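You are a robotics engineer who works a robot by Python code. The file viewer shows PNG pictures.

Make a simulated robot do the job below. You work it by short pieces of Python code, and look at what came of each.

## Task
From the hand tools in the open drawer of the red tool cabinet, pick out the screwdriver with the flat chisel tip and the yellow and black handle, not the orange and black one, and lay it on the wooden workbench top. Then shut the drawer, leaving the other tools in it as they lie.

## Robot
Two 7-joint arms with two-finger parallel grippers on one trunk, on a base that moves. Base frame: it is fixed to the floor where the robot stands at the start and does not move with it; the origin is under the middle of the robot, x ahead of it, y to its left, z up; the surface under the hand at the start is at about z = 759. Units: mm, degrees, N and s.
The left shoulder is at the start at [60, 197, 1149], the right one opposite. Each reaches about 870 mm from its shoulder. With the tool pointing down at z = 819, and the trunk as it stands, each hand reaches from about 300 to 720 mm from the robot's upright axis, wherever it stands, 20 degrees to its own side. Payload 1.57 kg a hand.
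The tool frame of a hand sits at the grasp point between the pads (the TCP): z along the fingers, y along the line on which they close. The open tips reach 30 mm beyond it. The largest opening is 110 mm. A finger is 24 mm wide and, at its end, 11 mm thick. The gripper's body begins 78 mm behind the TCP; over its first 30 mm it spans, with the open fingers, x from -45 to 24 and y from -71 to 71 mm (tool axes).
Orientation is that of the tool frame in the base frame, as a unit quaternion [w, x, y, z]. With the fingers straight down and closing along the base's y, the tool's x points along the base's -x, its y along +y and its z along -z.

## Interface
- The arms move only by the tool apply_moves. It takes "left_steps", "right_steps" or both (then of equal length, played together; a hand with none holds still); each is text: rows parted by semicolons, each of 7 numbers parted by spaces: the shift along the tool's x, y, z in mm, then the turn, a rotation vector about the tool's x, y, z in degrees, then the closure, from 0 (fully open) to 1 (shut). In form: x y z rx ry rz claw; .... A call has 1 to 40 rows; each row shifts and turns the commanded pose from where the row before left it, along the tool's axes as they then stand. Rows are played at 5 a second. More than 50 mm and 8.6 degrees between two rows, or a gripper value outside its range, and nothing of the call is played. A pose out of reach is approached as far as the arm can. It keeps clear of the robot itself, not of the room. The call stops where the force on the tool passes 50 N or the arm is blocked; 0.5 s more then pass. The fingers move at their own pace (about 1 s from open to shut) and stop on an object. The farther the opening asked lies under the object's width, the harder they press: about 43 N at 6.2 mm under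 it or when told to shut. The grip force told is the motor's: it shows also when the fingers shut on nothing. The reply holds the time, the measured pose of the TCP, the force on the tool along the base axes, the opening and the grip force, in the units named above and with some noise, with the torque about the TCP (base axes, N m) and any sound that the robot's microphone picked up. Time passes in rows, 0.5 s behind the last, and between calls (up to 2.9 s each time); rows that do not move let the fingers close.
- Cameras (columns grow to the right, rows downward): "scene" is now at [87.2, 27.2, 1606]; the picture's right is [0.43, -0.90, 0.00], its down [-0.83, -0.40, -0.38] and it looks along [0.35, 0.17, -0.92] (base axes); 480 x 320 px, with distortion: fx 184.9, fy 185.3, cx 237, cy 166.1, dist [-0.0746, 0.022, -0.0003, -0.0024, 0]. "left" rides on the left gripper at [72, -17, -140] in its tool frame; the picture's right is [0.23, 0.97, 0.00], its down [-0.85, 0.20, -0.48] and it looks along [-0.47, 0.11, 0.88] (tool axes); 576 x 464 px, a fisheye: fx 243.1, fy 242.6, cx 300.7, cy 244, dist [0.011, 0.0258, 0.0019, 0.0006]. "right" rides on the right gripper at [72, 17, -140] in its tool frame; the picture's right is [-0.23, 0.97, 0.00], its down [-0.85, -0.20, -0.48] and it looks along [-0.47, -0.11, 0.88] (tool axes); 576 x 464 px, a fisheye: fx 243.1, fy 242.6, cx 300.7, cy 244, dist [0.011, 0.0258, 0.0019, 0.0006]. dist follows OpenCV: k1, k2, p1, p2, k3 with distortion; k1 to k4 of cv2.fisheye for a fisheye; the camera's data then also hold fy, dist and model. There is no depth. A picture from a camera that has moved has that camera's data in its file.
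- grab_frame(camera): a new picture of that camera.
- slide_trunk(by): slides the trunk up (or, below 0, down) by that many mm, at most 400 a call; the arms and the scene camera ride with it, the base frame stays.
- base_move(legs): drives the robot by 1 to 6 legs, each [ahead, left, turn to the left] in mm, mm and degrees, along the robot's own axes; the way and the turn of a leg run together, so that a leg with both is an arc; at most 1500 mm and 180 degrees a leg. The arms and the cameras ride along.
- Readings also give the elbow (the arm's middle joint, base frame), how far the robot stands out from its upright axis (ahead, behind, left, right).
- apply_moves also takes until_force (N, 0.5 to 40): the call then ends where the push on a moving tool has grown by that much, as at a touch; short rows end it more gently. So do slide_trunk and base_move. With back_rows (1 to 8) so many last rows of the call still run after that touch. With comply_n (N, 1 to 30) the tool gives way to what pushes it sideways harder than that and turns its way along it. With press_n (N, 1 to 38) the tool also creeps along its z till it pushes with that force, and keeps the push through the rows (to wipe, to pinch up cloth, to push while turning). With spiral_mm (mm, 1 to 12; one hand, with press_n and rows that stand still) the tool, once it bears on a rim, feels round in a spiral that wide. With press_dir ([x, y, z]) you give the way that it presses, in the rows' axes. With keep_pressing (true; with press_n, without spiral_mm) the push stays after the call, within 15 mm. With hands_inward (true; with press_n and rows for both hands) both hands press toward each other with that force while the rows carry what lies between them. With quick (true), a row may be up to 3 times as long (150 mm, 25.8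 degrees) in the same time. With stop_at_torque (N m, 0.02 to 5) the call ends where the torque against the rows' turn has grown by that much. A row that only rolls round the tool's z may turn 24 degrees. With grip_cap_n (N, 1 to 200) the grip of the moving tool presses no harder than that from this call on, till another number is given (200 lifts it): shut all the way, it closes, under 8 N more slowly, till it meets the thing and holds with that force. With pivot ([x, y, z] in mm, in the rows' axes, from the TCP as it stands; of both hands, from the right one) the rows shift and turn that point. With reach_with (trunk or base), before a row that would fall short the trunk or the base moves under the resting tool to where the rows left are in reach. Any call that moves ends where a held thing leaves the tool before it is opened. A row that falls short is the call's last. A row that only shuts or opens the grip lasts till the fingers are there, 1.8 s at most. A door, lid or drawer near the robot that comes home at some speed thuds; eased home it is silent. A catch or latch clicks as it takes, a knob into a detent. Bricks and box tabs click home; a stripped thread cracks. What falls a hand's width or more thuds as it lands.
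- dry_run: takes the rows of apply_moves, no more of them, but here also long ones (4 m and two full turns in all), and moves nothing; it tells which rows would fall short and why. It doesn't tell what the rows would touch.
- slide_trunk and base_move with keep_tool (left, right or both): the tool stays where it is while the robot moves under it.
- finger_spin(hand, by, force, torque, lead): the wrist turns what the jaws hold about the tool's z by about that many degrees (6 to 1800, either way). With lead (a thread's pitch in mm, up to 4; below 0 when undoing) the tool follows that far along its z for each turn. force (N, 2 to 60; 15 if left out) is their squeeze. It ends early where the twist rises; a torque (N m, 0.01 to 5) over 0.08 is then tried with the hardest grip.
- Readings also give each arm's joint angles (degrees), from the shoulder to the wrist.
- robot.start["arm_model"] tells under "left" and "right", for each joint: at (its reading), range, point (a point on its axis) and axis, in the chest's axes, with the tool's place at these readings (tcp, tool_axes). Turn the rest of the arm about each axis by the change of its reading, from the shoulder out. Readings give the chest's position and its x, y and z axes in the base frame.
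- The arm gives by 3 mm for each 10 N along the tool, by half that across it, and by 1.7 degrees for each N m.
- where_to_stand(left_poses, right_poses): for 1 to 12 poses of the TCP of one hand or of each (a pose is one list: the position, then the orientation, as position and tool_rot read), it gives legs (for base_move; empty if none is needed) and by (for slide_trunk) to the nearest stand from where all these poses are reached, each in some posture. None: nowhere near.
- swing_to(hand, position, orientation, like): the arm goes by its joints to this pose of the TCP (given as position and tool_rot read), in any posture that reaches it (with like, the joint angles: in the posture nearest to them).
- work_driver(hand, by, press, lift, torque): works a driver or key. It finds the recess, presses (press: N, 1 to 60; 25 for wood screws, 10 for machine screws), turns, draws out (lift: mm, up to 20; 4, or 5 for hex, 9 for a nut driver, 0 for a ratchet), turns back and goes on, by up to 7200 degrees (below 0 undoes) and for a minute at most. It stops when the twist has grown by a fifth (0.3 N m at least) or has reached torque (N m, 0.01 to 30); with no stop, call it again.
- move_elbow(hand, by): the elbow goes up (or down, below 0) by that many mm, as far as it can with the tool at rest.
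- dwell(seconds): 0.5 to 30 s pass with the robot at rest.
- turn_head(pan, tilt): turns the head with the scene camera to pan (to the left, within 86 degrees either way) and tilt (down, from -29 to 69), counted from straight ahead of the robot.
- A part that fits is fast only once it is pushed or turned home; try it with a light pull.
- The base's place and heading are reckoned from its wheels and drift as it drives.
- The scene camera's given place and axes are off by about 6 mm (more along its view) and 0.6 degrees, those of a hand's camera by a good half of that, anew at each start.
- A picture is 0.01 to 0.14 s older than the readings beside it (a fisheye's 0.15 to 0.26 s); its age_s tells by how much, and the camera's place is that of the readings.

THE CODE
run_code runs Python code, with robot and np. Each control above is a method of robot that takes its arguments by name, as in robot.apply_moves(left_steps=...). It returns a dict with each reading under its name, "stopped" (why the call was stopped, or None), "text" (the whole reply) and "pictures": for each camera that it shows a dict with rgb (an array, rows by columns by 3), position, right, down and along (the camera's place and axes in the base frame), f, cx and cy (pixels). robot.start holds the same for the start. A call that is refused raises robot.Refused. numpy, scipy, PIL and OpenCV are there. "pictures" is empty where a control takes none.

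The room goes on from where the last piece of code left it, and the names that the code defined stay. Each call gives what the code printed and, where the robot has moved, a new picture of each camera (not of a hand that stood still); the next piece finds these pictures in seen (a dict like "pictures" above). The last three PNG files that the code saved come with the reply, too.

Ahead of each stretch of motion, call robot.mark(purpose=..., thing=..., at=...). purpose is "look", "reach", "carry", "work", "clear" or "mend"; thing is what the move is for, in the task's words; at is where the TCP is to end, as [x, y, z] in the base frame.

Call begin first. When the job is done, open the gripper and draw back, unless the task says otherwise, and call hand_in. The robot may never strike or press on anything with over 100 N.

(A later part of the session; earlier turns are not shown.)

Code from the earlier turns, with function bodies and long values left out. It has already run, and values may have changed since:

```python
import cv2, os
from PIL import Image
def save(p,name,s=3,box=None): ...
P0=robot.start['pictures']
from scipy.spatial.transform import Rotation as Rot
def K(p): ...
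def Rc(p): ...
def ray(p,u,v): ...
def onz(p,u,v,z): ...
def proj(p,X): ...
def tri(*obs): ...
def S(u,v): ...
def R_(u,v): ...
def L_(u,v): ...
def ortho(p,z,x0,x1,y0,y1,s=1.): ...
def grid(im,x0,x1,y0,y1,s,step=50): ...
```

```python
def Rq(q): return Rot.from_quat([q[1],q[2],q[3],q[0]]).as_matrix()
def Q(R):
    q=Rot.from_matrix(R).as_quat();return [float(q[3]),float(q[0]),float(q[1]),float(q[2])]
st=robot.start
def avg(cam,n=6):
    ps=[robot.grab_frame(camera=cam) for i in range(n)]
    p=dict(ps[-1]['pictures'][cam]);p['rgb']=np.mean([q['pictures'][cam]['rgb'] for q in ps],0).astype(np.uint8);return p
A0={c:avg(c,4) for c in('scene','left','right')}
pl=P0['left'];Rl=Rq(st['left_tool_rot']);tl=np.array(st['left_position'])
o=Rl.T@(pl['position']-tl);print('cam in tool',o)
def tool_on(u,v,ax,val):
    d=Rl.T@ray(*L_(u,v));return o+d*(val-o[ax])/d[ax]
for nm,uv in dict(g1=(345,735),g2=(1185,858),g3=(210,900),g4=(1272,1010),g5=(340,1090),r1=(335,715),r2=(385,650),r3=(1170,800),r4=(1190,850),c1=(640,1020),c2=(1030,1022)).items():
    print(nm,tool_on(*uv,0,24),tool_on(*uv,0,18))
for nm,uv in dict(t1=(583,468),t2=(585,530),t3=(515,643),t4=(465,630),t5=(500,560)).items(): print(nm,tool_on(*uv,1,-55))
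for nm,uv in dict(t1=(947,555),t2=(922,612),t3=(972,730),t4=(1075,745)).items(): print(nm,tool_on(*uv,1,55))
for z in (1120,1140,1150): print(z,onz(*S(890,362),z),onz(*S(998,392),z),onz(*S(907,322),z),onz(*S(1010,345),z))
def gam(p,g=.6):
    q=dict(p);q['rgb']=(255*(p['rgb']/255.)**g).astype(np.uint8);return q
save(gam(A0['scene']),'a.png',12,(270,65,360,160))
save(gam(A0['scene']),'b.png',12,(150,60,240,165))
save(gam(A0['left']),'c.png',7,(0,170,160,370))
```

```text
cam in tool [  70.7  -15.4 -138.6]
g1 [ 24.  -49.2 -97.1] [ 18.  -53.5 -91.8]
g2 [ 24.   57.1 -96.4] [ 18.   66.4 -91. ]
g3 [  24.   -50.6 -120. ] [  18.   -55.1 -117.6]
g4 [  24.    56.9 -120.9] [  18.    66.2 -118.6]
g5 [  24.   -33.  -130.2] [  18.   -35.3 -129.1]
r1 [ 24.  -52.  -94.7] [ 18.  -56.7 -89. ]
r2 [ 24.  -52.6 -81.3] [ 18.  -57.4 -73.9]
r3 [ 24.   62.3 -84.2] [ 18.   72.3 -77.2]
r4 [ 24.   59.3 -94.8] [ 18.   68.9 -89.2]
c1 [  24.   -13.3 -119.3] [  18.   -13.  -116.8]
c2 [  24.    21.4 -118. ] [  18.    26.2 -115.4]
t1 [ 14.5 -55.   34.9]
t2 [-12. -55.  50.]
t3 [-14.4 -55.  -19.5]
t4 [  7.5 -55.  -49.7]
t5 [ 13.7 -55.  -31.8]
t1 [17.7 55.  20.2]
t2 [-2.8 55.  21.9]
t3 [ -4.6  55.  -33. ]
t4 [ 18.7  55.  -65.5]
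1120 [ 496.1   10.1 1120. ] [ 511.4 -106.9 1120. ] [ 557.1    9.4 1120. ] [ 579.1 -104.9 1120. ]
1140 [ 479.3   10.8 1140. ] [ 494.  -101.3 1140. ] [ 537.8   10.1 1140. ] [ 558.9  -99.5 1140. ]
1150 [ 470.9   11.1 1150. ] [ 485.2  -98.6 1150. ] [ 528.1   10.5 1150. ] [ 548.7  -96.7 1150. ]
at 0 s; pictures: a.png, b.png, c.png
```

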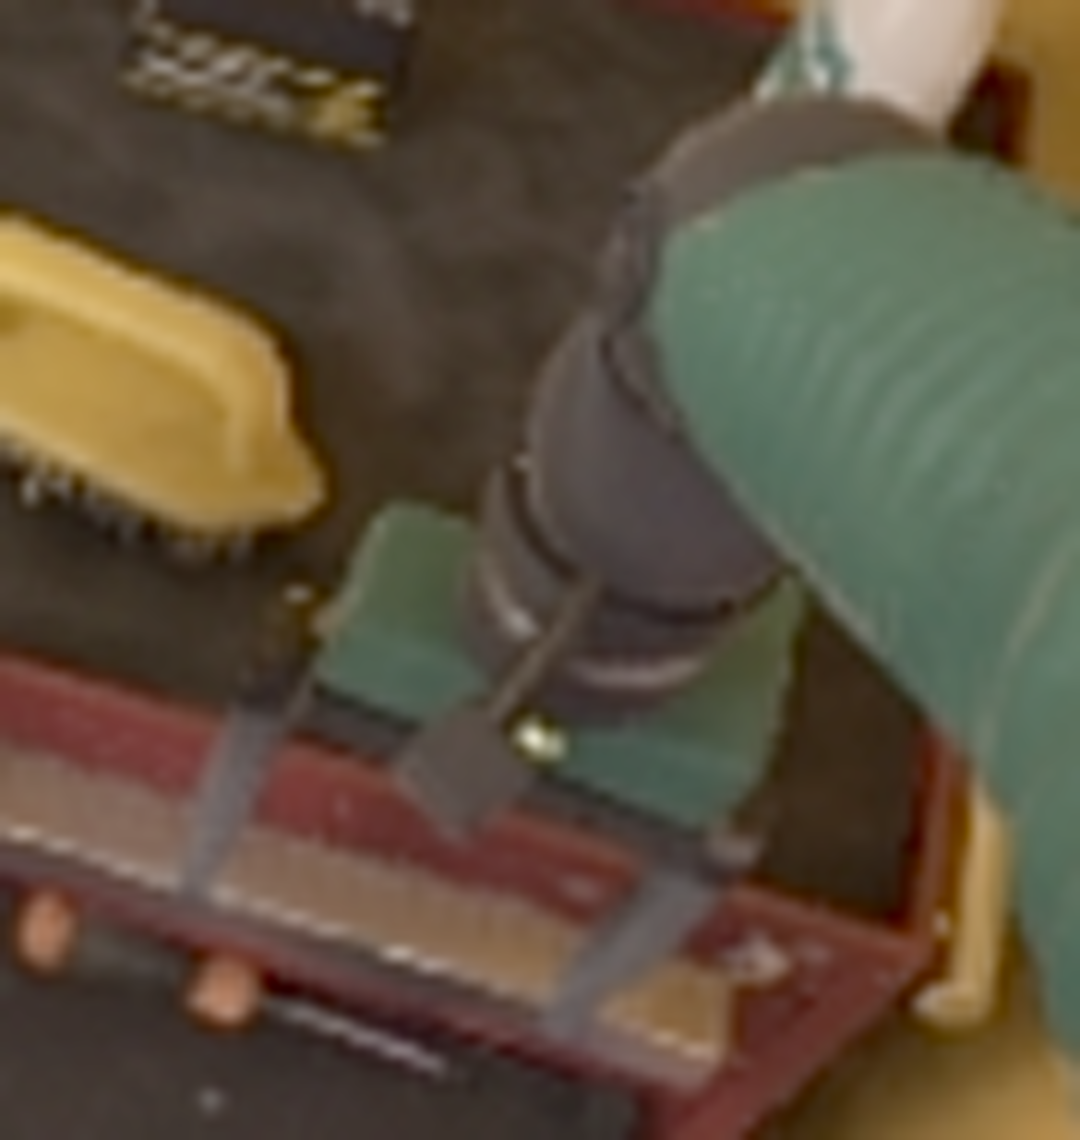

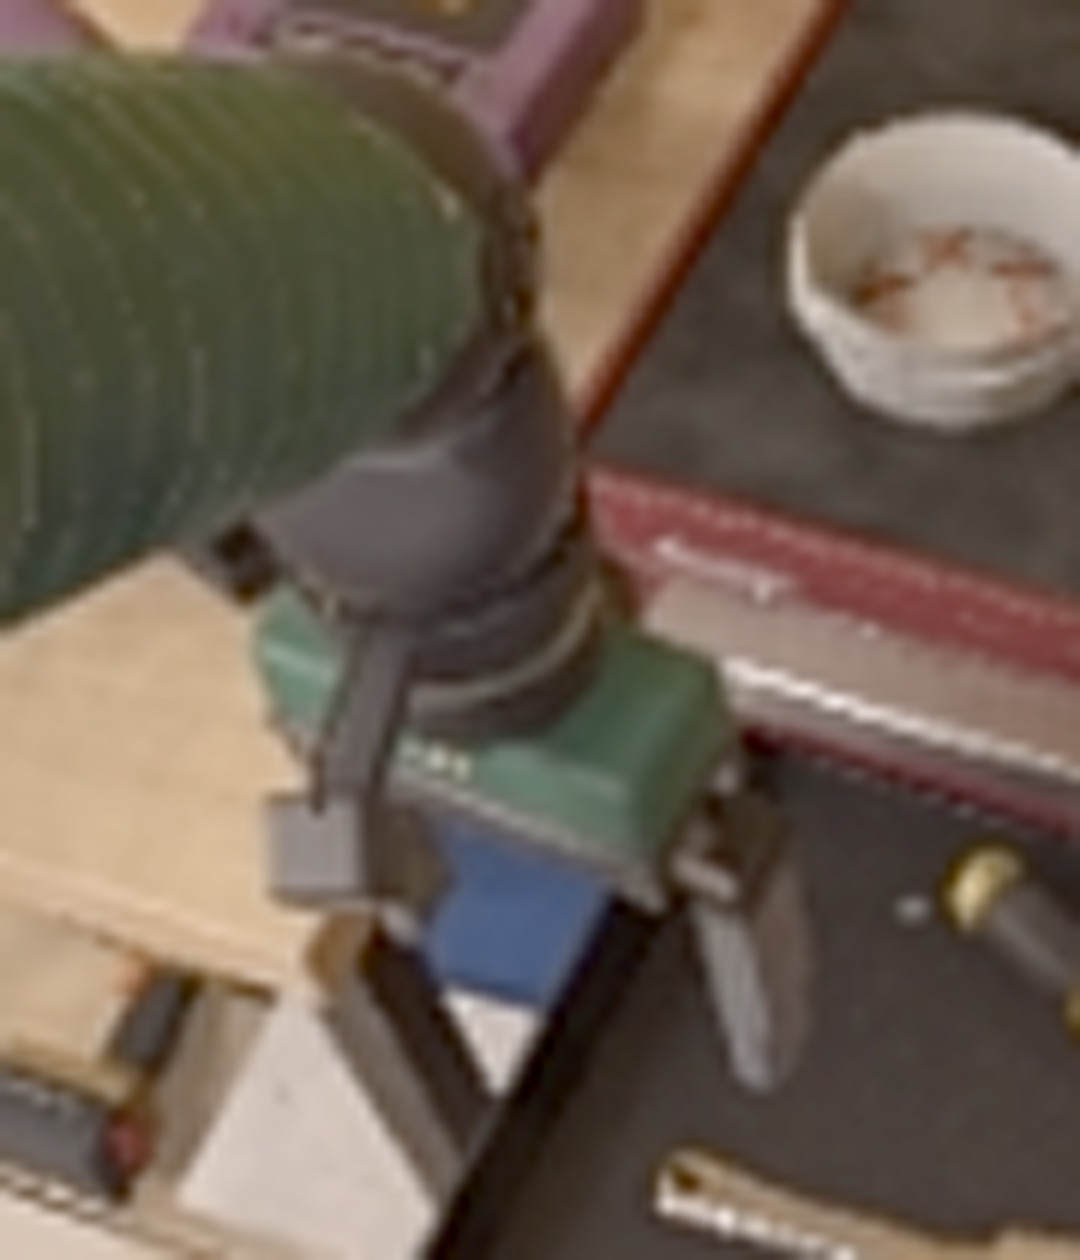

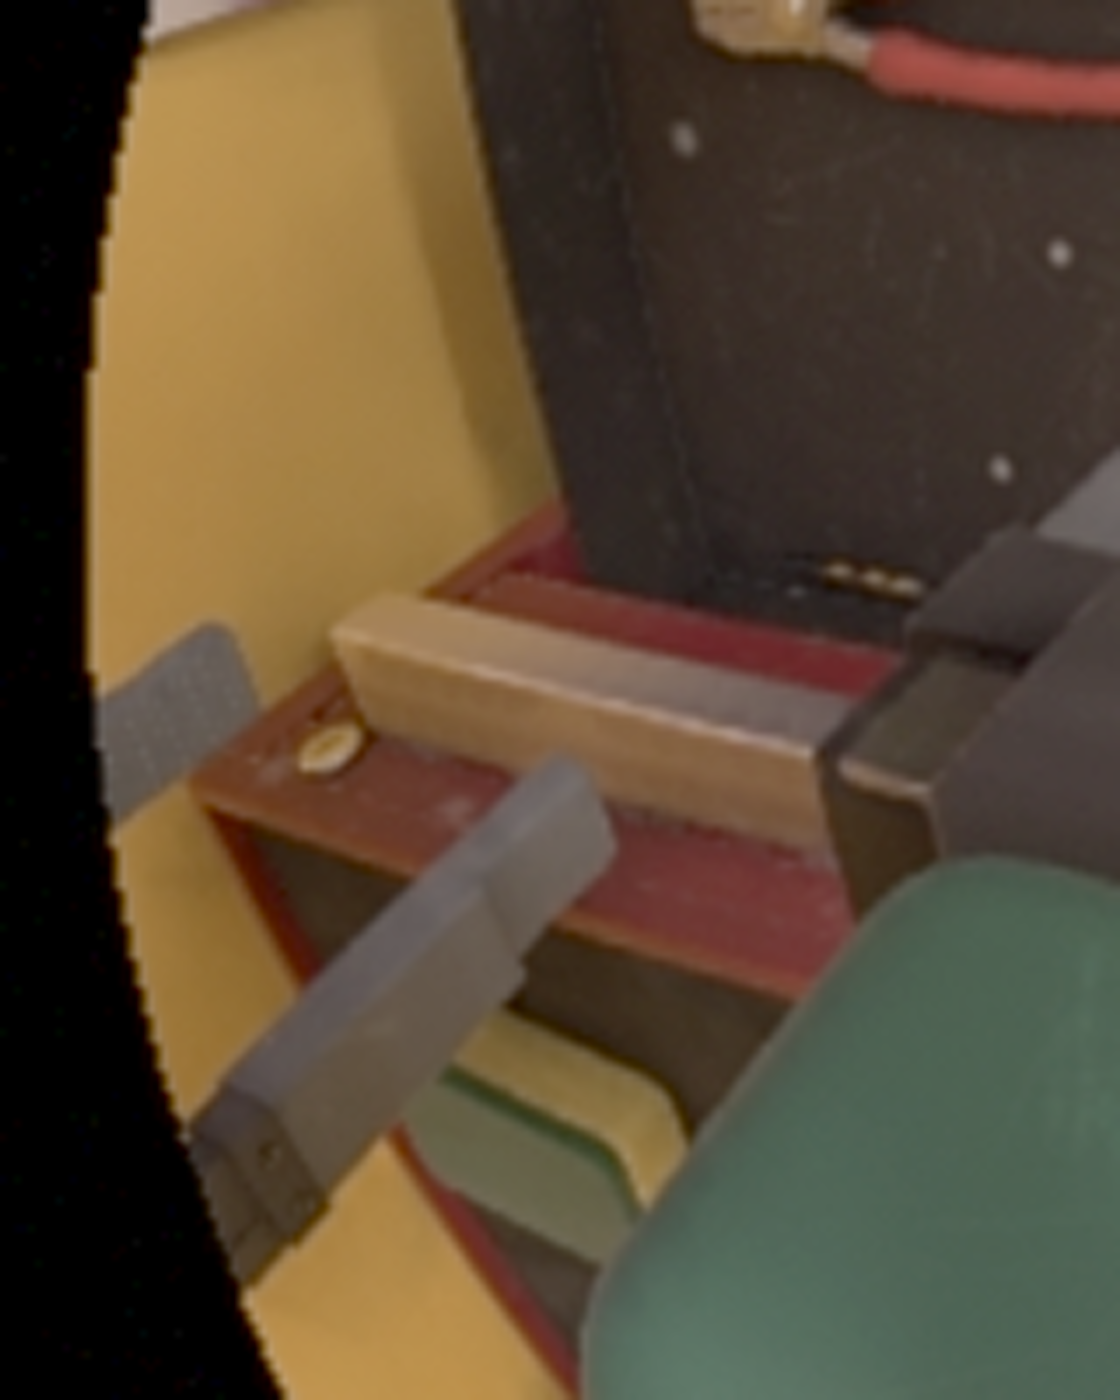

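```python
ang=np.radians(5.6);U=np.array([np.cos(ang),np.sin(ang),0]);V=np.array([-np.sin(ang),np.cos(ang),0]);Z=np.array([0,0,1.])
C=np.array([U,V,Z])
def px(p,u,v,s,b): return (p,(u+.5)/s-.5+b[0],(v+.5)/s-.5+b[1])
for nm,a,b in [('pull top front',(715,1058),(335,632)),('pull bot front',(700,1092),(385,595)),('pull top back',(730,985),(370,728)),('top',(925,960),(190,780)),('key',(772,950),(330,748))]:
    X,r=tri(px(A0['scene'],*a,12,(270,65)),px(A0['left'],*b,7,(0,170)));print(nm,C@X,r)
def onu(p,u,v,uu):
    d=ray(p,u,v);o=np.array(p['position']);return o+d*(uu-o@U)/(d@U)
print('upper drawer bottom',C@onu(*px(A0['left'],495,575,7,(0,170)),583),C@onu(*px(A0['left'],890,655,7,(0,170)),583))
def box(x,y,z,n=7):
    return np.array(np.meshgrid(np.linspace(*x,n),np.linspace(*y,n),np.linspace(*z,n))).reshape(3,-1).T
def cyl(r,z0,z1):
    return np.array([[r*np.cos(t),r*np.sin(t),z] for t in np.linspace(0,6.283,25) for z in np.linspace(z0,z1,9)])
def hand(w,side='left'):
    cy=-17 if side=='left' else 17
    return dict(f=np.r_[box((-12,12),(w/2,w/2+11),(0,30)),box((-12,12),(-w/2-11,-w/2),(0,30)),box((-12,12),(w/2,w/2+16),(-78,0)),box((-12,12),(-w/2-16,-w/2),(-78,0))],
      b=box((-45,24),(-57,57),(-126,-78),9),w=np.r_[cyl(34,-190,-126),cyl(45,-290,-190)],c=np.r_[box((54,98),(cy-20,cy+20),(-172,-132)),box((30,80),(cy-10,cy+10),(-185,-160))])
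def dist_box(P,lo,hi):
    d=np.maximum(np.array(lo)-P,P-np.array(hi));return np.linalg.norm(np.maximum(d,0),axis=1)+np.minimum(d.max(1),0)
OBS={'pull':((546,-240,895),(600,365,923)),'face':((580,-290,842),(1050,385,960)),'lwall':((220,345,740),(650,360,835)),'front':((172,-245,740),(232,378,843))}
def clear(p,R,w,side='left'):
    out={}
    for k,H in hand(w,side).items():
        W=(H@R.T+p)@C.T
        out[k]=round(min(dist_box(W,*o).min() for o in OBS.values()),1)
    return out
col=np.array([520.5,193.,767.]);ax=np.array([np.cos(np.radians(68.7)),np.sin(np.radians(68.7)),0])
def grasp(s,phi,th,dl,w,camup=True,floor=752):
    a=Rot.from_rotvec([0,0,-np.radians(dl)]).apply(ax);n=np.array([a[1],-a[0],0]);phi,th=np.radians([phi,th])
    up=np.cos(th)*Z-np.sin(th)*n;z=-(np.cos(phi)*up-np.sin(phi)*a);x=np.sin(phi)*up+np.cos(phi)*a
    if not camup:x=-x
    R=np.array([x,np.cross(z,x),z]).T
    c=col+s*ax
    low=(hand(w)['f']@R.T+c)[:,2].min()
    back=(floor+1.5-low)/(-z[2])
    p=c-z*back
    d=(30-back)*np.cos(phi)+12*np.sin(phi)
    return p,R,d
for camup in(True,False):
  for s in (20,35):
    for phi in (30,45,55):
      for th,dl in ((10,0),(15,0),(20,0),(10,12),(15,12)):
        p,R,d=grasp(s,phi,th,dl,46,camup);print(camup,s,phi,th,dl,'depth',round(d,1),clear(p,R,46))
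```

```text
pull top front [ 546.8 -230.6  920.2] [1.4 1.4]
pull bot front [ 549.  -236.6  894.8] [0.4 0.4]
pull top back [ 579.  -231.2  921. ] [0.1 0.1]
top [ 582.5 -280.2  961.2] [1.6 1.6]
key [ 583.8 -238.7  934.6] [4.3 4.3]
upper drawer bottom [ 583.  -266.3  831.1] [583.  -80.2 832.1]
True 20 30 10 0 depth 7.7 {'f': np.float64(20.9), 'b': np.float64(-8.5), 'w': np.float64(24.0), 'c': np.float64(36.3)}
True 20 30 15 0 depth 4.9 {'f': np.float64(22.9), 'b': np.float64(-1.4), 'w': np.float64(36.4), 'c': np.float64(49.0)}
True 20 30 20 0 depth 2.0 {'f': np.float64(26.3), 'b': np.float64(4.8), 'w': np.float64(49.2), 'c': np.float64(61.9)}
True 20 30 10 12 depth 7.7 {'f': np.float64(26.9), 'b': np.float64(0.5), 'w': np.float64(35.8), 'c': np.float64(34.8)}
True 20 30 15 12 depth 4.9 {'f': np.float64(28.0), 'b': np.float64(5.9), 'w': np.float64(47.3), 'c': np.float64(44.6)}
True 20 45 10 0 depth 7.7 {'f': np.float64(29.6), 'b': np.float64(6.5), 'w': np.float64(37.5), 'c': np.float64(52.5)}
True 20 45 15 0 depth 4.9 {'f': np.float64(31.9), 'b': np.float64(12.9), 'w': np.float64(48.4), 'c': np.float64(67.1)}
True 20 45 20 0 depth 2.0 {'f': np.float64(33.9), 'b': np.float64(19.1), 'w': np.float64(60.1), 'c': np.float64(81.8)}
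True 20 45 10 12 depth 7.7 {'f': np.float64(36.8), 'b': np.float64(21.0), 'w': np.float64(56.4), 'c': np.float64(58.0)}
True 20 45 15 12 depth 4.9 {'f': np.float64(37.8), 'b': np.float64(25.2), 'w': np.float64(67.3), 'c': np.float64(71.2)}
True 20 55 10 0 depth 7.7 {'f': np.float64(35.7), 'b': np.float64(21.2), 'w': np.float64(49.2), 'c': np.float64(62.6)}
True 20 55 15 0 depth 4.9 {'f': np.float64(37.1), 'b': np.float64(25.9), 'w': np.float64(58.1), 'c': np.float64(77.7)}
True 20 55 20 0 depth 2.0 {'f': np.float64(38.3), 'b': np.float64(30.4), 'w': np.float64(67.7), 'c': np.float64(92.7)}
True 20 55 10 12 depth 7.7 {'f': np.float64(43.2), 'b': np.float64(37.3), 'w': np.float64(70.4), 'c': np.float64(73.5)}
True 20 55 15 12 depth 4.9 {'f': np.float64(43.3), 'b': np.float64(39.5), 'w': np.float64(79.9), 'c': np.float64(87.9)}
True 35 30 10 0 depth 7.7 {'f': np.float64(14.4), 'b': np.float64(-13.1), 'w': np.float64(17.2), 'c': np.float64(30.6)}
True 35 30 15 0 depth 4.9 {'f': np.float64(18.6), 'b': np.float64(-5.6), 'w': np.float64(29.6), 'c': np.float64(43.1)}
True 35 30 20 0 depth 2.0 {'f': np.float64(21.7), 'b': np.float64(0.7), 'w': np.float64(42.5), 'c': np.float64(55.8)}
True 35 30 10 12 depth 7.7 {'f': np.float64(21.2), 'b': np.float64(-4.6), 'w': np.float64(29.0), 'c': np.float64(30.0)}
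True 35 30 15 12 depth 4.9 {'f': np.float64(23.5), 'b': np.float64(0.2), 'w': np.float64(40.5), 'c': np.float64(39.7)}
True 35 45 10 0 depth 7.7 {'f': np.float64(23.4), 'b': np.float64(0.6), 'w': np.float64(30.8), 'c': np.float64(46.1)}
True 35 45 15 0 depth 4.9 {'f': np.float64(26.1), 'b': np.float64(7.4), 'w': np.float64(41.6), 'c': np.float64(60.5)}
True 35 45 20 0 depth 2.0 {'f': np.float64(28.6), 'b': np.float64(14.0), 'w': np.float64(53.4), 'c': np.float64(75.1)}
True 35 45 10 12 depth 7.7 {'f': np.float64(31.4), 'b': np.float64(15.7), 'w': np.float64(49.6), 'c': np.float64(52.0)}
True 35 45 15 12 depth 4.9 {'f': np.float64(32.9), 'b': np.float64(20.1), 'w': np.float64(60.5), 'c': np.float64(64.9)}
True 35 55 10 0 depth 7.7 {'f': np.float64(30.4), 'b': np.float64(15.9), 'w': np.float64(43.0), 'c': np.float64(55.9)}
True 35 55 15 0 depth 4.9 {'f': np.float64(32.1), 'b': np.float64(20.8), 'w': np.float64(51.8), 'c': np.float64(70.9)}
True 35 55 20 0 depth 2.0 {'f': np.float64(33.5), 'b': np.float64(25.6), 'w': np.float64(61.2), 'c': np.float64(85.9)}
True 35 55 10 12 depth 7.7 {'f': np.float64(38.8), 'b': np.float64(32.6), 'w': np.float64(63.9), 'c': np.float64(66.9)}
True 35 55 15 12 depth 4.9 {'f': np.float64(38.9), 'b': np.float64(35.0), 'w': np.float64(73.3), 'c': np.float64(81.2)}
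False 20 30 10 0 depth 7.7 {'f': np.float64(20.9), 'b': np.float64(-13.1), 'w': np.float64(24.0), 'c': np.float64(43.8)}
False 20 30 15 0 depth 4.9 {'f': np.float64(22.9), 'b': np.float64(-9.7), 'w': np.float64(36.4), 'c': np.float64(53.3)}
False 20 30 20 0 depth 2.0 {'f': np.float64(26.3), 'b': np.float64(-3.2), 'w': np.float64(49.2), 'c': np.float64(63.9)}
False 20 30 10 12 depth 7.7 {'f': np.float64(26.9), 'b': np.float64(-9.8), 'w': np.float64(35.8), 'c': np.float64(67.5)}
False 20 30 15 12 depth 4.9 {'f': np.float64(28.0), 'b': np.float64(-4.9), 'w': np.float64(47.3), 'c': np.float64(76.4)}
False 20 45 10 0 depth 7.7 {'f': np.float64(29.6), 'b': np.float64(-2.3), 'w': np.float64(37.5), 'c': np.float64(65.7)}
False 20 45 15 0 depth 4.9 {'f': np.float64(31.9), 'b': np.float64(1.9), 'w': np.float64(48.4), 'c': np.float64(70.7)}
False 20 45 20 0 depth 2.0 {'f': np.float64(33.9), 'b': np.float64(10.4), 'w': np.float64(60.1), 'c': np.float64(76.3)}
False 20 45 10 12 depth 7.7 {'f': np.float64(36.8), 'b': np.float64(6.5), 'w': np.float64(56.4), 'c': np.float64(90.8)}
False 20 45 15 12 depth 4.9 {'f': np.float64(37.8), 'b': np.float64(11.3), 'w': np.float64(67.3), 'c': np.float64(95.9)}
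False 20 55 10 0 depth 7.7 {'f': np.float64(35.7), 'b': np.float64(8.2), 'w': np.float64(49.2), 'c': np.float64(79.1)}
False 20 55 15 0 depth 4.9 {'f': np.float64(37.1), 'b': np.float64(13.6), 'w': np.float64(58.1), 'c': np.float64(86.2)}
False 20 55 20 0 depth 2.0 {'f': np.float64(38.3), 'b': np.float64(20.1), 'w': np.float64(67.7), 'c': np.float64(90.3)}
False 20 55 10 12 depth 7.7 {'f': np.float64(43.2), 'b': np.float64(21.3), 'w': np.float64(70.4), 'c': np.float64(108.5)}
False 20 55 15 12 depth 4.9 {'f': np.float64(43.3), 'b': np.float64(25.5), 'w': np.float64(79.9), 'c': np.float64(112.2)}
False 35 30 10 0 depth 7.7 {'f': np.float64(14.4), 'b': np.float64(-13.1), 'w': np.float64(17.2), 'c': np.float64(37.3)}
False 35 30 15 0 depth 4.9 {'f': np.float64(18.6), 'b': np.float64(-13.0), 'w': np.float64(29.6), 'c': np.float64(46.6)}
False 35 30 20 0 depth 2.0 {'f': np.float64(21.7), 'b': np.float64(-7.0), 'w': np.float64(42.5), 'c': np.float64(57.2)}
False 35 30 10 12 depth 7.7 {'f': np.float64(21.2), 'b': np.float64(-13.1), 'w': np.float64(29.0), 'c': np.float64(60.8)}
False 35 30 15 12 depth 4.9 {'f': np.float64(23.5), 'b': np.float64(-10.0), 'w': np.float64(40.5), 'c': np.float64(69.6)}
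False 35 45 10 0 depth 7.7 {'f': np.float64(23.4), 'b': np.float64(-6.5), 'w': np.float64(30.8), 'c': np.float64(59.0)}
False 35 45 15 0 depth 4.9 {'f': np.float64(26.1), 'b': np.float64(-2.4), 'w': np.float64(41.6), 'c': np.float64(65.1)}
False 35 45 20 0 depth 2.0 {'f': np.float64(28.6), 'b': np.float64(3.7), 'w': np.float64(53.4), 'c': np.float64(70.4)}
False 35 45 10 12 depth 7.7 {'f': np.float64(31.4), 'b': np.float64(2.4), 'w': np.float64(49.6), 'c': np.float64(85.0)}
False 35 45 15 12 depth 4.9 {'f': np.float64(32.9), 'b': np.float64(6.2), 'w': np.float64(60.5), 'c': np.float64(89.8)}
False 35 55 10 0 depth 7.7 {'f': np.float64(30.4), 'b': np.float64(3.0), 'w': np.float64(43.0), 'c': np.float64(73.3)}
False 35 55 15 0 depth 4.9 {'f': np.float64(32.1), 'b': np.float64(8.6), 'w': np.float64(51.8), 'c': np.float64(80.0)}
False 35 55 20 0 depth 2.0 {'f': np.float64(33.5), 'b': np.float64(14.2), 'w': np.float64(61.2), 'c': np.float64(85.5)}
False 35 55 10 12 depth 7.7 {'f': np.float64(38.8), 'b': np.float64(16.7), 'w': np.float64(63.9), 'c': np.float64(102.1)}
False 35 55 15 12 depth 4.9 {'f': np.float64(38.9), 'b': np.float64(20.0), 'w': np.float64(73.3), 'c': np.float64(106.8)}
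at 0 s; pictures: none, as the robot has not moved
```

```python
from scipy.interpolate import PchipInterpolator, CubicSpline
from scipy.spatial.transform import Slerp, RotationSpline
def pose(r,h='left'): return np.array(r[h+'_position'],float),Rq(r[h+'_tool_rot'])
def torows(ps,Rs,cl):
    rows=[]
    for i in range(1,len(ps)):
        d=Rs[i-1].T@(ps[i]-ps[i-1]);rv=np.degrees(Rot.from_matrix(Rs[i-1].T@Rs[i]).as_rotvec())
        assert np.linalg.norm(d)<50 and np.linalg.norm(rv)<8.6,(i,d,rv)
        rows.append(' '.join('%.3f'%x for x in (*d,*rv,np.clip(cl[i],0,1))))
    return '; '.join(rows)
def ease(n,a=.25,b=.25):
    t=(np.arange(n)+.5)/n;v=np.minimum(1,np.minimum(t/a if a else 1,(1-t)/b if b else 1))*np.ones(n);return np.clip(np.r_[0,np.cumsum(v)]/v.sum(),0,1)
def path(wps,n,a=.2,b=.25):
    P=np.array([w[0] for w in wps],float);RR=Rot.from_matrix([w[1] for w in wps]);cl=[w[2] for w in wps]
    seg=[max(np.linalg.norm(P[i+1]-P[i])/45,np.degrees((RR[i].inv()*RR[i+1]).magnitude())/8.6,1e-3) for i in range(len(P)-1)]
    T=np.r_[0,np.cumsum(seg)];T/=T[-1];s=ease(n,a,b)
    ps=PchipInterpolator(T,P@C.T)(s)@C
    return ps,Slerp(T,RR)(s).as_matrix(),np.interp(s,T,cl)
def pclear(pth):
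    for p,R,c in zip(*pth): print(p,{k:float(v) for k,v in clear(p,R,110*(1-c)).items()},'wrist',p-243*R[:,2])
pg,Rg,d=grasp(35,52,8,8,48);print(pg,Rg.round(2).tolist(),d,clear(pg,Rg,48))
ppre=pg-45*Rg[:,2]-30*U+22*Z
p0,R0=pose(st)
pth=path([(p0,R0,0),(ppre,Rg,1-50/110)],24)
pclear(pth)
print(robot.dry_run(left_steps=torows(*pth))['text'])
pth2=path([(p0,R0,0),(ppre,Rg,1-50/110),(pg,Rg,1-50/110)],30)
print(robot.dry_run(left_steps=torows(*pth2)))
for z in (760,800,850,900): print(z,'back',C@onz(*S(665,146),z),C@onz(*S(300,62),z),'corner',C@onz(*S(530,410),z),C@onz(*L_(1030,540),z),'front',C@onz(*S(0,243),z),C@onz(*L_(1430,633),z))
```

```text
[518.8 205.5 786. ] [[0.21, 0.86, 0.46], [0.59, -0.48, 0.65], [0.78, 0.14, -0.61]] 8.71374301441765 {'f': np.float64(33.1), 'b': np.float64(20.8), 'w': np.float64(49.1), 'c': np.float64(54.2)}
[ 338.5  298.1 1053.5] {'f': 189.2, 'b': 237.0, 'w': 283.8, 'c': 344.2} wrist [ 339.   297.6 1296.5]
[ 339.2  297.4 1052.3] {'f': 188.4, 'b': 235.3, 'w': 282.3, 'c': 343.1} wrist [ 340.3  295.6 1295.3]
[ 341.4  295.3 1048.6] {'f': 184.3, 'b': 230.4, 'w': 277.7, 'c': 339.7} wrist [ 344.   289.3 1291.5]
[ 345.   291.8 1042.5] {'f': 176.7, 'b': 222.3, 'w': 270.1, 'c': 334.1} wrist [ 349.9  278.9 1285.1]
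[ 350.1  286.9 1034. ] {'f': 166.1, 'b': 210.9, 'w': 259.4, 'c': 326.4} wrist [ 357.6  264.1 1275.8]
[ 356.7  280.7 1023. ] {'f': 152.6, 'b': 196.5, 'w': 245.9, 'c': 314.0} wrist [ 366.3  245.  1263.1]
[ 363.6  274.  1011.3] {'f': 138.5, 'b': 181.4, 'w': 231.8, 'c': 300.5} wrist [ 374.3  224.5 1248.9]
[370.6 267.3 999.5] {'f': 124.7, 'b': 166.5, 'w': 218.2, 'c': 287.1} wrist [ 380.8  204.1 1234. ]
[377.6 260.6 987.8] {'f': 111.4, 'b': 152.1, 'w': 205.1, 'c': 273.6} wrist [ 386.   184.  1218.3]
[384.6 253.9 976.1] {'f': 98.7, 'b': 138.2, 'w': 192.5, 'c': 259.9} wrist [ 389.7  164.4 1202. ]
[391.5 247.2 964.4] {'f': 86.8, 'b': 125.0, 'w': 180.6, 'c': 246.4} wrist [ 392.   145.5 1185.1]
[398.5 240.5 952.7] {'f': 76.1, 'b': 112.9, 'w': 169.8, 'c': 233.0} wrist [ 393.1  127.4 1167.7]
[405.5 233.8 940.9] {'f': 67.2, 'b': 102.5, 'w': 158.4, 'c': 219.7} wrist [ 392.9  110.2 1149.8]
[412.5 227.1 929.2] {'f': 60.2, 'b': 88.6, 'w': 146.4, 'c': 206.7} wrist [ 391.7   94.2 1131.6]
[419.4 220.4 917.5] {'f': 53.8, 'b': 75.9, 'w': 135.5, 'c': 194.0} wrist [ 389.4   79.4 1113.1]
[426.4 213.7 905.8] {'f': 48.2, 'b': 65.3, 'w': 125.6, 'c': 181.6} wrist [ 386.2   65.9 1094.4]
[433.4 207.  894.1] {'f': 45.5, 'b': 58.4, 'w': 117.2, 'c': 169.7} wrist [ 382.2   53.8 1075.6]
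[440.4 200.3 882.3] {'f': 41.8, 'b': 56.8, 'w': 110.3, 'c': 158.3} wrist [ 377.7   43.3 1056.9]
[447.3 193.6 870.6] {'f': 39.3, 'b': 58.5, 'w': 105.0, 'c': 147.5} wrist [ 372.6   34.3 1038.2]
[453.7 187.5 859.9] {'f': 38.6, 'b': 56.8, 'w': 101.9, 'c': 138.3} wrist [ 367.8   27.4 1021.2]
[459.  182.4 851.1] {'f': 41.4, 'b': 53.5, 'w': 100.2, 'c': 131.3} wrist [ 363.7   22.8 1007.5]
[463.  178.5 844.3] {'f': 44.3, 'b': 52.0, 'w': 99.8, 'c': 126.4} wrist [360.5  19.8 997. ]
[465.9 175.7 839.4] {'f': 46.9, 'b': 51.5, 'w': 99.5, 'c': 123.0} wrist [358.2  18.  989.5]
[467.7 174.1 836.4] {'f': 48.8, 'b': 51.2, 'w': 99.6, 'c': 121.2} wrist [356.9  17.  985.1]
[468.3 173.5 835.5] {'f': 49.3, 'b': 51.1, 'w': 99.7, 'c': 120.6} wrist [356.4  16.7 983.6]
every row is in reach
{'stopped': None, 'text': 'every row is in reach', 'every row is in reach': '', 'pictures': {}}
760 back [1222.   543.4  760. ] [1237.2 1602.1  760. ] corner [472.5 502.4 760. ] [431.5 501.  760. ] front [ 462.4 1804.5  760. ] [ 439.5 1193.   760. ]
800 back [1168.5  518.6  800. ] [1182.9 1527.3  800. ] corner [454.4 479.5 800. ] [418.8 478.3 800. ] front [ 444.8 1720.1  800. ] [ 426.1 1106.2  800. ]
850 back [1101.5  487.5  850. ] [1115.1 1433.7  850. ] corner [431.7 450.9 850. ] [402.9 449.8 850. ] front [ 422.7 1614.5  850. ] [409.3 997.6 850. ]
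900 back [1034.6  456.5  900. ] [1047.2 1340.1  900. ] corner [409.1 422.3 900. ] [387.1 421.3 900. ] front [ 400.7 1509.   900. ] [392.5 889.1 900. ]
at 0 s; pictures: scene
```

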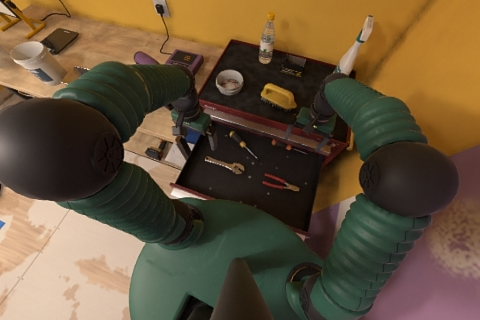

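```python
robot.mark(purpose="reach",thing="screwdriver with the yellow and black handle",at=pg.tolist())
r=robot.apply_moves(left_steps=torows(*path([(p0,R0,0),(ppre,Rg,1-50/110)],22)))
print(r['text'])
A1={c:avg(c,4) for c in('scene','left','right')}
save(gam(A1['left'],.7),'a.png',2.5);save(gam(A1['scene'],.8),'b.png',3);save(gam(A1['right'],.7),'c.png',2.5)
```

```text
t: 5.3
left_position: [466.8, 171.0, 836.6]
left_tool_rot: [-0.165, 0.757, 0.481, 0.409]
left_ft_force: [0.1, 0.4, 0.4]
left_ft_torque: [0.0, 0.02, 0.0]
left_width: 51.1
left_gripper_force: 0.0
left_joint angles: [-27.9, 56.5, 4.1, 117.8, -91.4, 55.4, 3.2]
left_elbow: [304.8, 64.4, 1291.4]
right_position: [509.5, -44.7, 1026.8]
right_tool_rot: [-0.001, 0.0, 1.0, -0.001]
right_ft_force: [0.1, 0.3, 0.7]
right_ft_torque: [0.01, -0.02, 0.0]
right_width: 110.0
right_gripper_force: 0.1
right_joint angles: [-21.8, 30.5, -4.1, 90.2, 2.4, 59.3, 17.0]
right_elbow: [237.2, -131.2, 1399.4]
left joints allow a turn about the tool's z of: [60.0, -170.0]
trunk travel left (down, up): [-644.0, 346.0]
robot x, y, heading: [-2.6, -0.4, 0.1]
stands out: [559.0, 289.0, 288.0, 284.0]
chest position: [3.2, 1.6, 1148.1]
chest axes: [[1.0, 0.0, -0.0024], [0.0, 1.0, 0.0001], [0.0024, -0.0001, 1.0]]
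head pan, tilt: [25.5, 67.3]
at 5 s; pictures: scene, left, a.png, b.png, c.png
```

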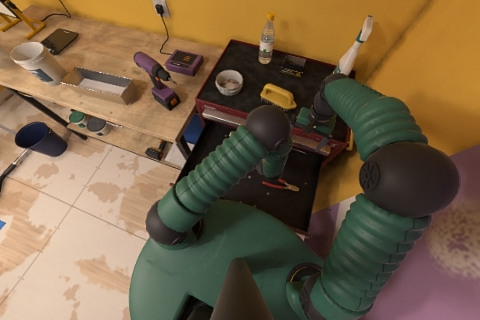

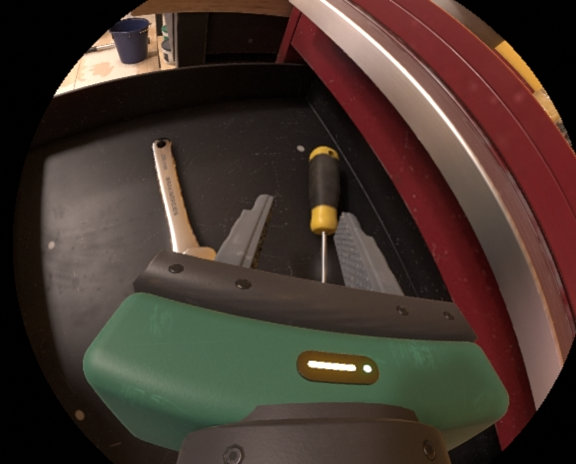

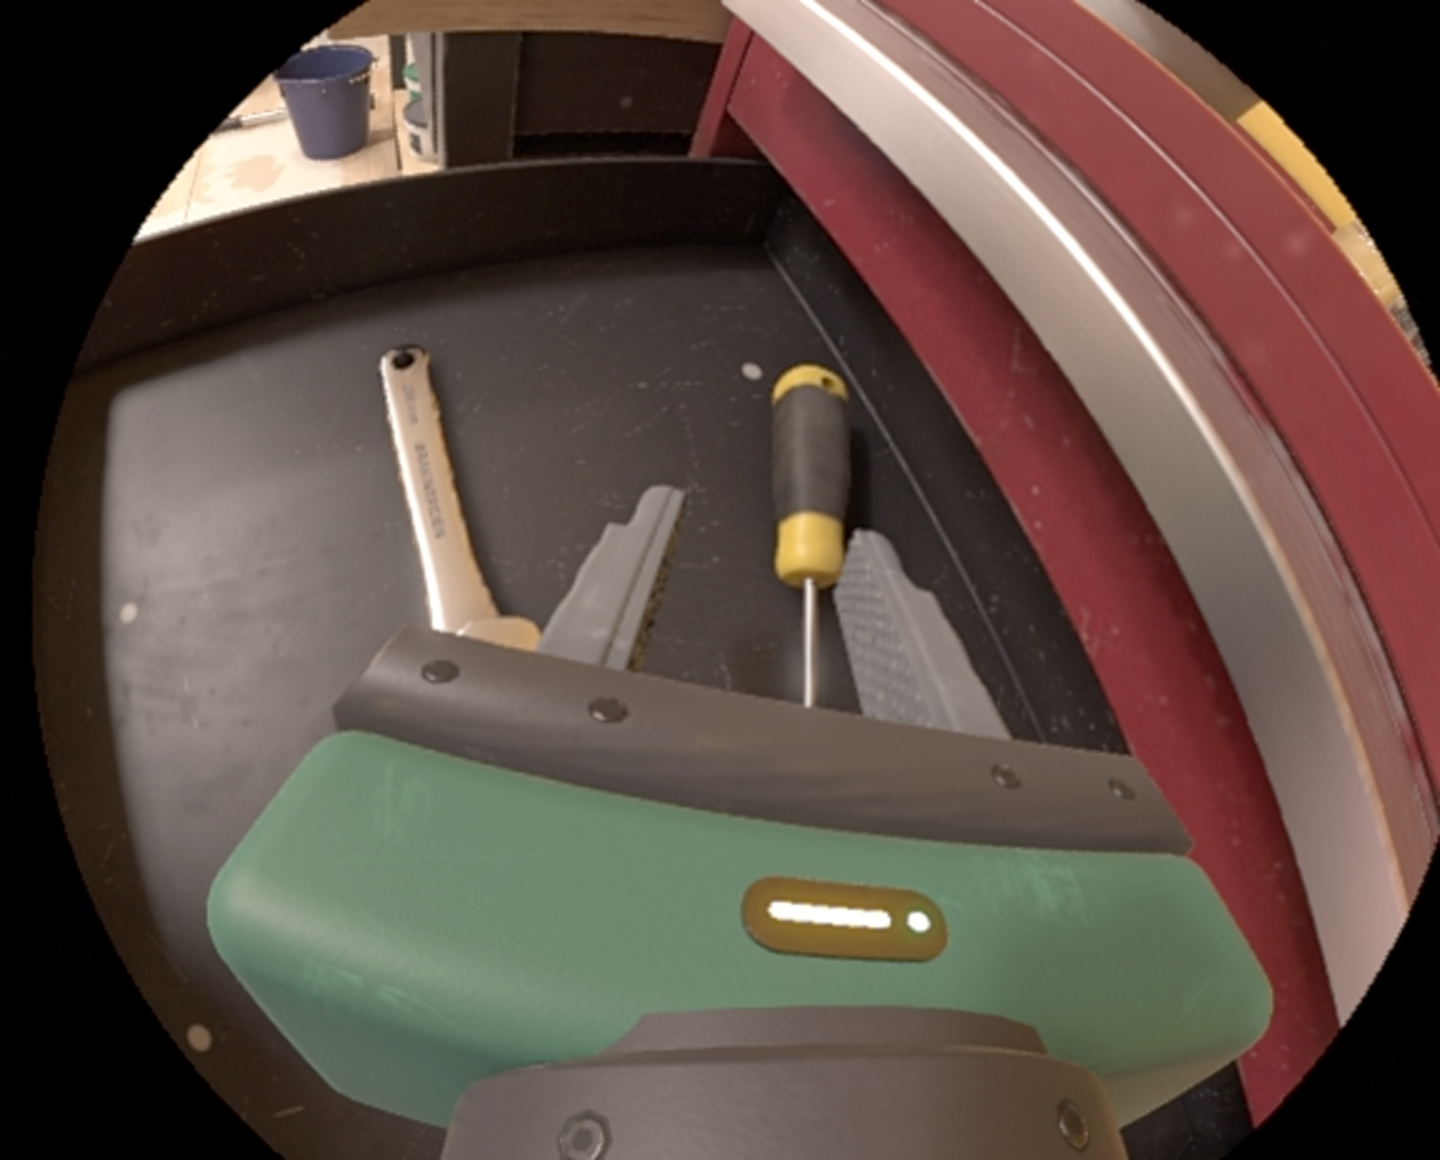

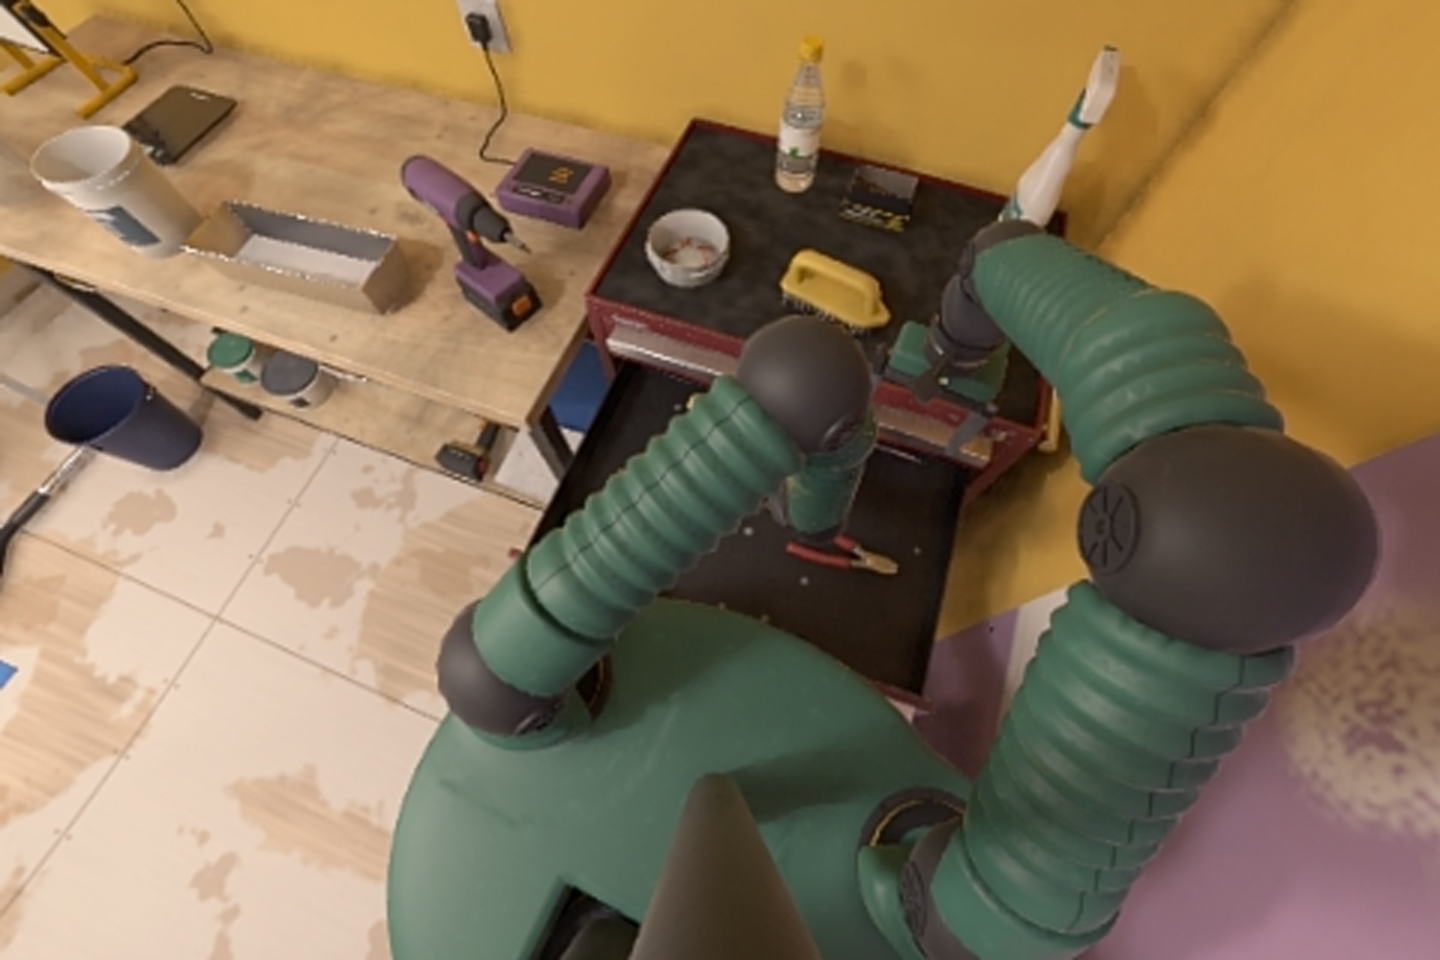

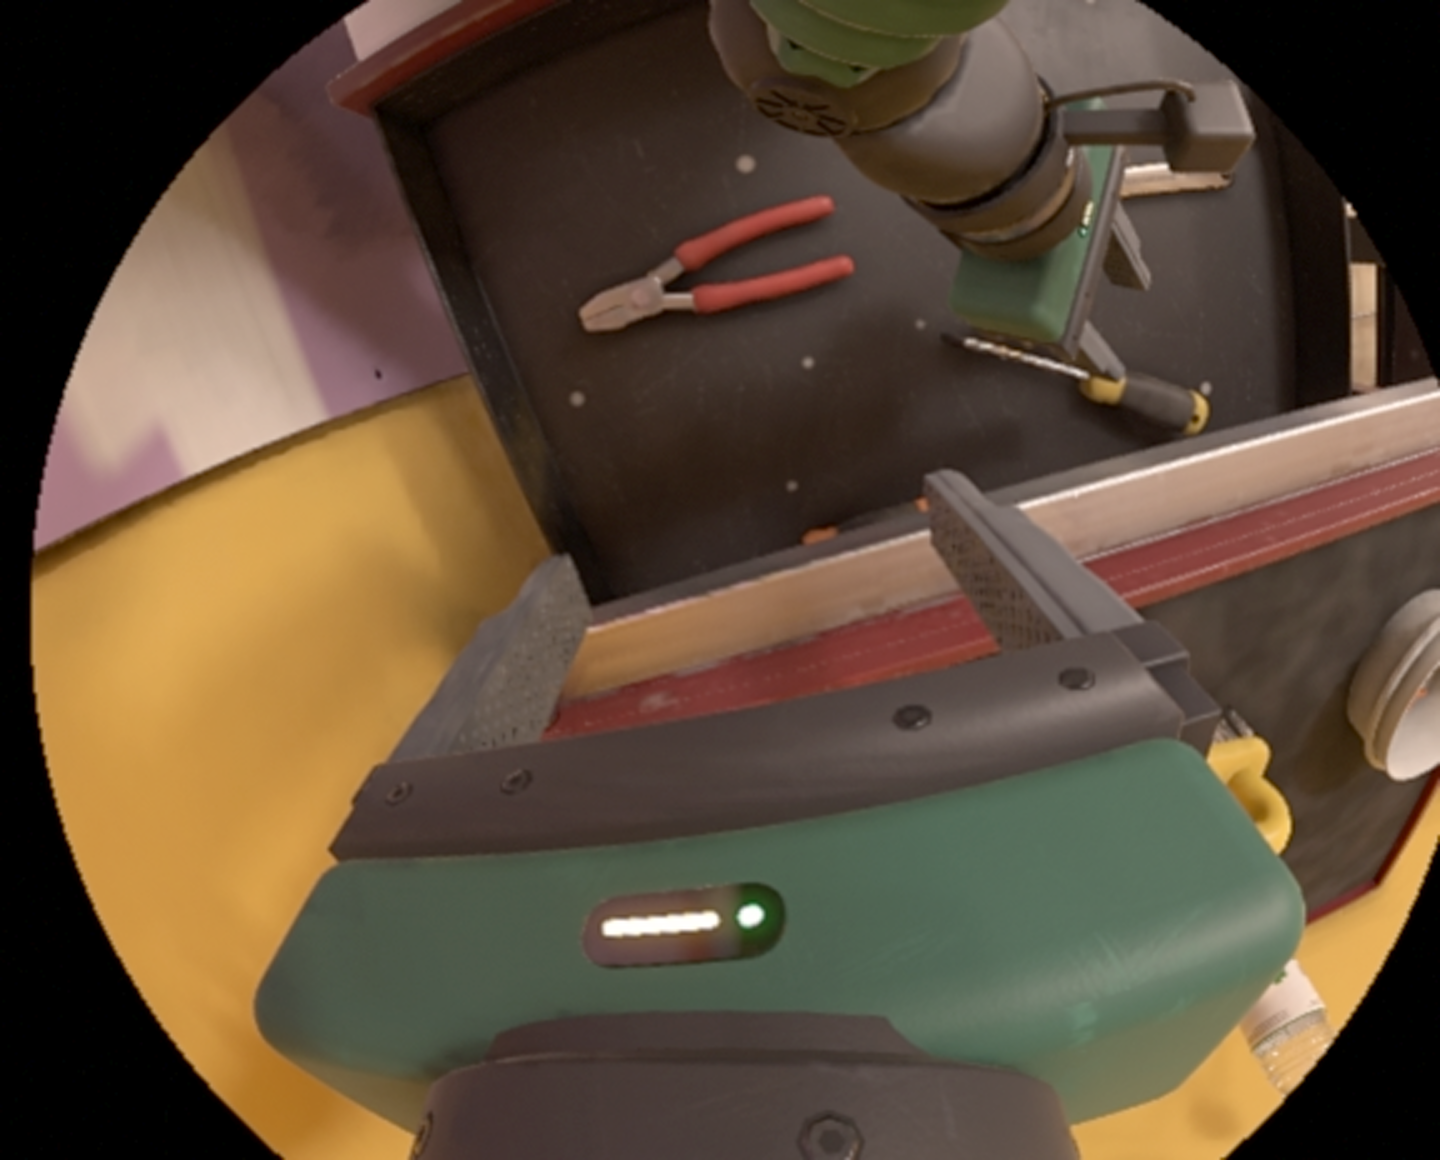

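```python
def L1(u,v): return px(A1['left'],u,v,2.5,(0,0))
def S1(u,v): return px(A1['scene'],u,v,3,(0,0))
def R1(u,v): return px(A1['right'],u,v,2.5,(0,0))
print('dot4',tri(R_(1205,387),L_(716,649),L1(751,371)),tri(L_(716,649),L1(751,371)))
print('dot5',tri(L_(714,273),L1(128,613)))
print('dot6',tri(L_(500,246),L1(199,1037)))
print('hole',tri(R_(1224,172),L_(792,473),L1(403,358)))
print('shaft root',tri(R_(1086,375),L_(577,604),L1(810,578)))
print('butt hole',tri(px(P0['right'],1057,517,9,(360,110)),L1(828,381)))
for z in (766,770,774):
    print(z,'L1',onz(*L1(810,578),z),onz(*L1(809,700),z),onz(*L1(811,395),z),'R',onz(*R_(1086,375),z),onz(*R_(965,342),z))
    for a,b in [((776,565),(843,565)),((777,530),(843,530)),((772,460),(850,460)),((772,400),(849,400))]:
        X,Y=onz(*L1(*a),z),onz(*L1(*b),z);print('   ',(X+Y)/2,np.linalg.norm(X-Y).round(1))
print('fingertips', tri(L1(685,490),R1(1143,290)),tri(L1(857,530),R1(1125,369)))
p1,R1m=pose(r)
print('model', p1+R1m@[12,-25.5,30],p1+R1m@[12,25.5,30])
im=cv2.resize(gam(A1['left'],.7)['rgb'],None,fx=2.5,fy=2.5,interpolation=cv2.INTER_CUBIC)
for y in(-25.5,25.5):
    for x,z in((12,30),(-12,30),(12,0),(0,30)):
        uv=(proj(A1['left'],p1+R1m@[x,y,z])[0]+.5)*2.5;cv2.circle(im,tuple(int(a) for a in uv),2,(0,255,0),-1)
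Image.fromarray(cv2.resize(im[340:760,520:1020],None,fx=2.4,fy=2.4)).save('a.png')
Image.fromarray(grid(ortho(A1['scene'],900,250,1100,300,1300,1.2),250,1100,300,1300,1.2)).save('b.png')
save(gam(avg('right',12),.45),'c.png',16,(365,120,445,165))
print('bench underside corner',tri(L1(328,37),S1(530,424)),tri(L1(328,37),L_(1013,533)))
```

```text
dot4 (array([544.5, 313.6, 755.2]), array([2. , 2.4, 4.1])) (array([546. , 314.5, 754.6]), array([3.2, 3.2]))
dot5 (array([250. , 251.1, 755. ]), array([0.5, 0.5]))
dot6 (array([252.8,  92.8, 753.3]), array([1.5, 1.5]))
hole (array([379.1, 337.8, 763.2]), array([1.8, 2.2, 3.7]))
shaft root (array([521.3, 193.9, 768.9]), array([1.9, 2.9, 4.5]))
butt hole (array([554. , 268.6, 798.6]), array([2.4, 2.4]))
766 L1 [528.3 195.9 766. ] [508.  148.3 766. ] [569.2 288.8 766. ] R [520.4 194.  766. ] [486.3 105.1 766. ]
    [530.8 201.4 766. ] 31.1
    [537.7 216.9 766. ] 31.8
    [553.4 251.3 766. ] 40.9
    [568.4 285.8 766. ] 44.1
770 L1 [525.9 194.7 770. ] [506. 148. 770.] [566.1 285.8 770. ] R [519.6 191.8 770. ] [485.8 103.7 770. ]
    [528.4 200.1 770. ] 30.6
    [535.1 215.3 770. ] 31.2
    [550.6 249.  770. ] 40.1
    [565.3 282.9 770. ] 43.2
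774 L1 [523.5 193.5 774. ] [504.  147.7 774. ] [562.9 282.8 774. ] R [518.7 189.6 774. ] [485.3 102.4 774. ]
    [526.  198.8 774. ] 30.0
    [532.6 213.7 774. ] 30.6
    [547.7 246.8 774. ] 39.3
    [562.1 280.  774. ] 42.4
fingertips (array([460.5, 206.8, 830.7]), array([3.3, 3.3])) (array([505.8, 183.9, 837. ]), array([1.7, 1.7]))
model [461.  209.7 824. ] [505.1 185.1 831.3]
bench underside corner (array([357.2, 466.3, 865.4]), array([2.1, 2.1])) (array([353.9, 466.3, 863.5]), array([1.6, 1.6]))
at 5 s; pictures: a.png, b.png, c.png
```

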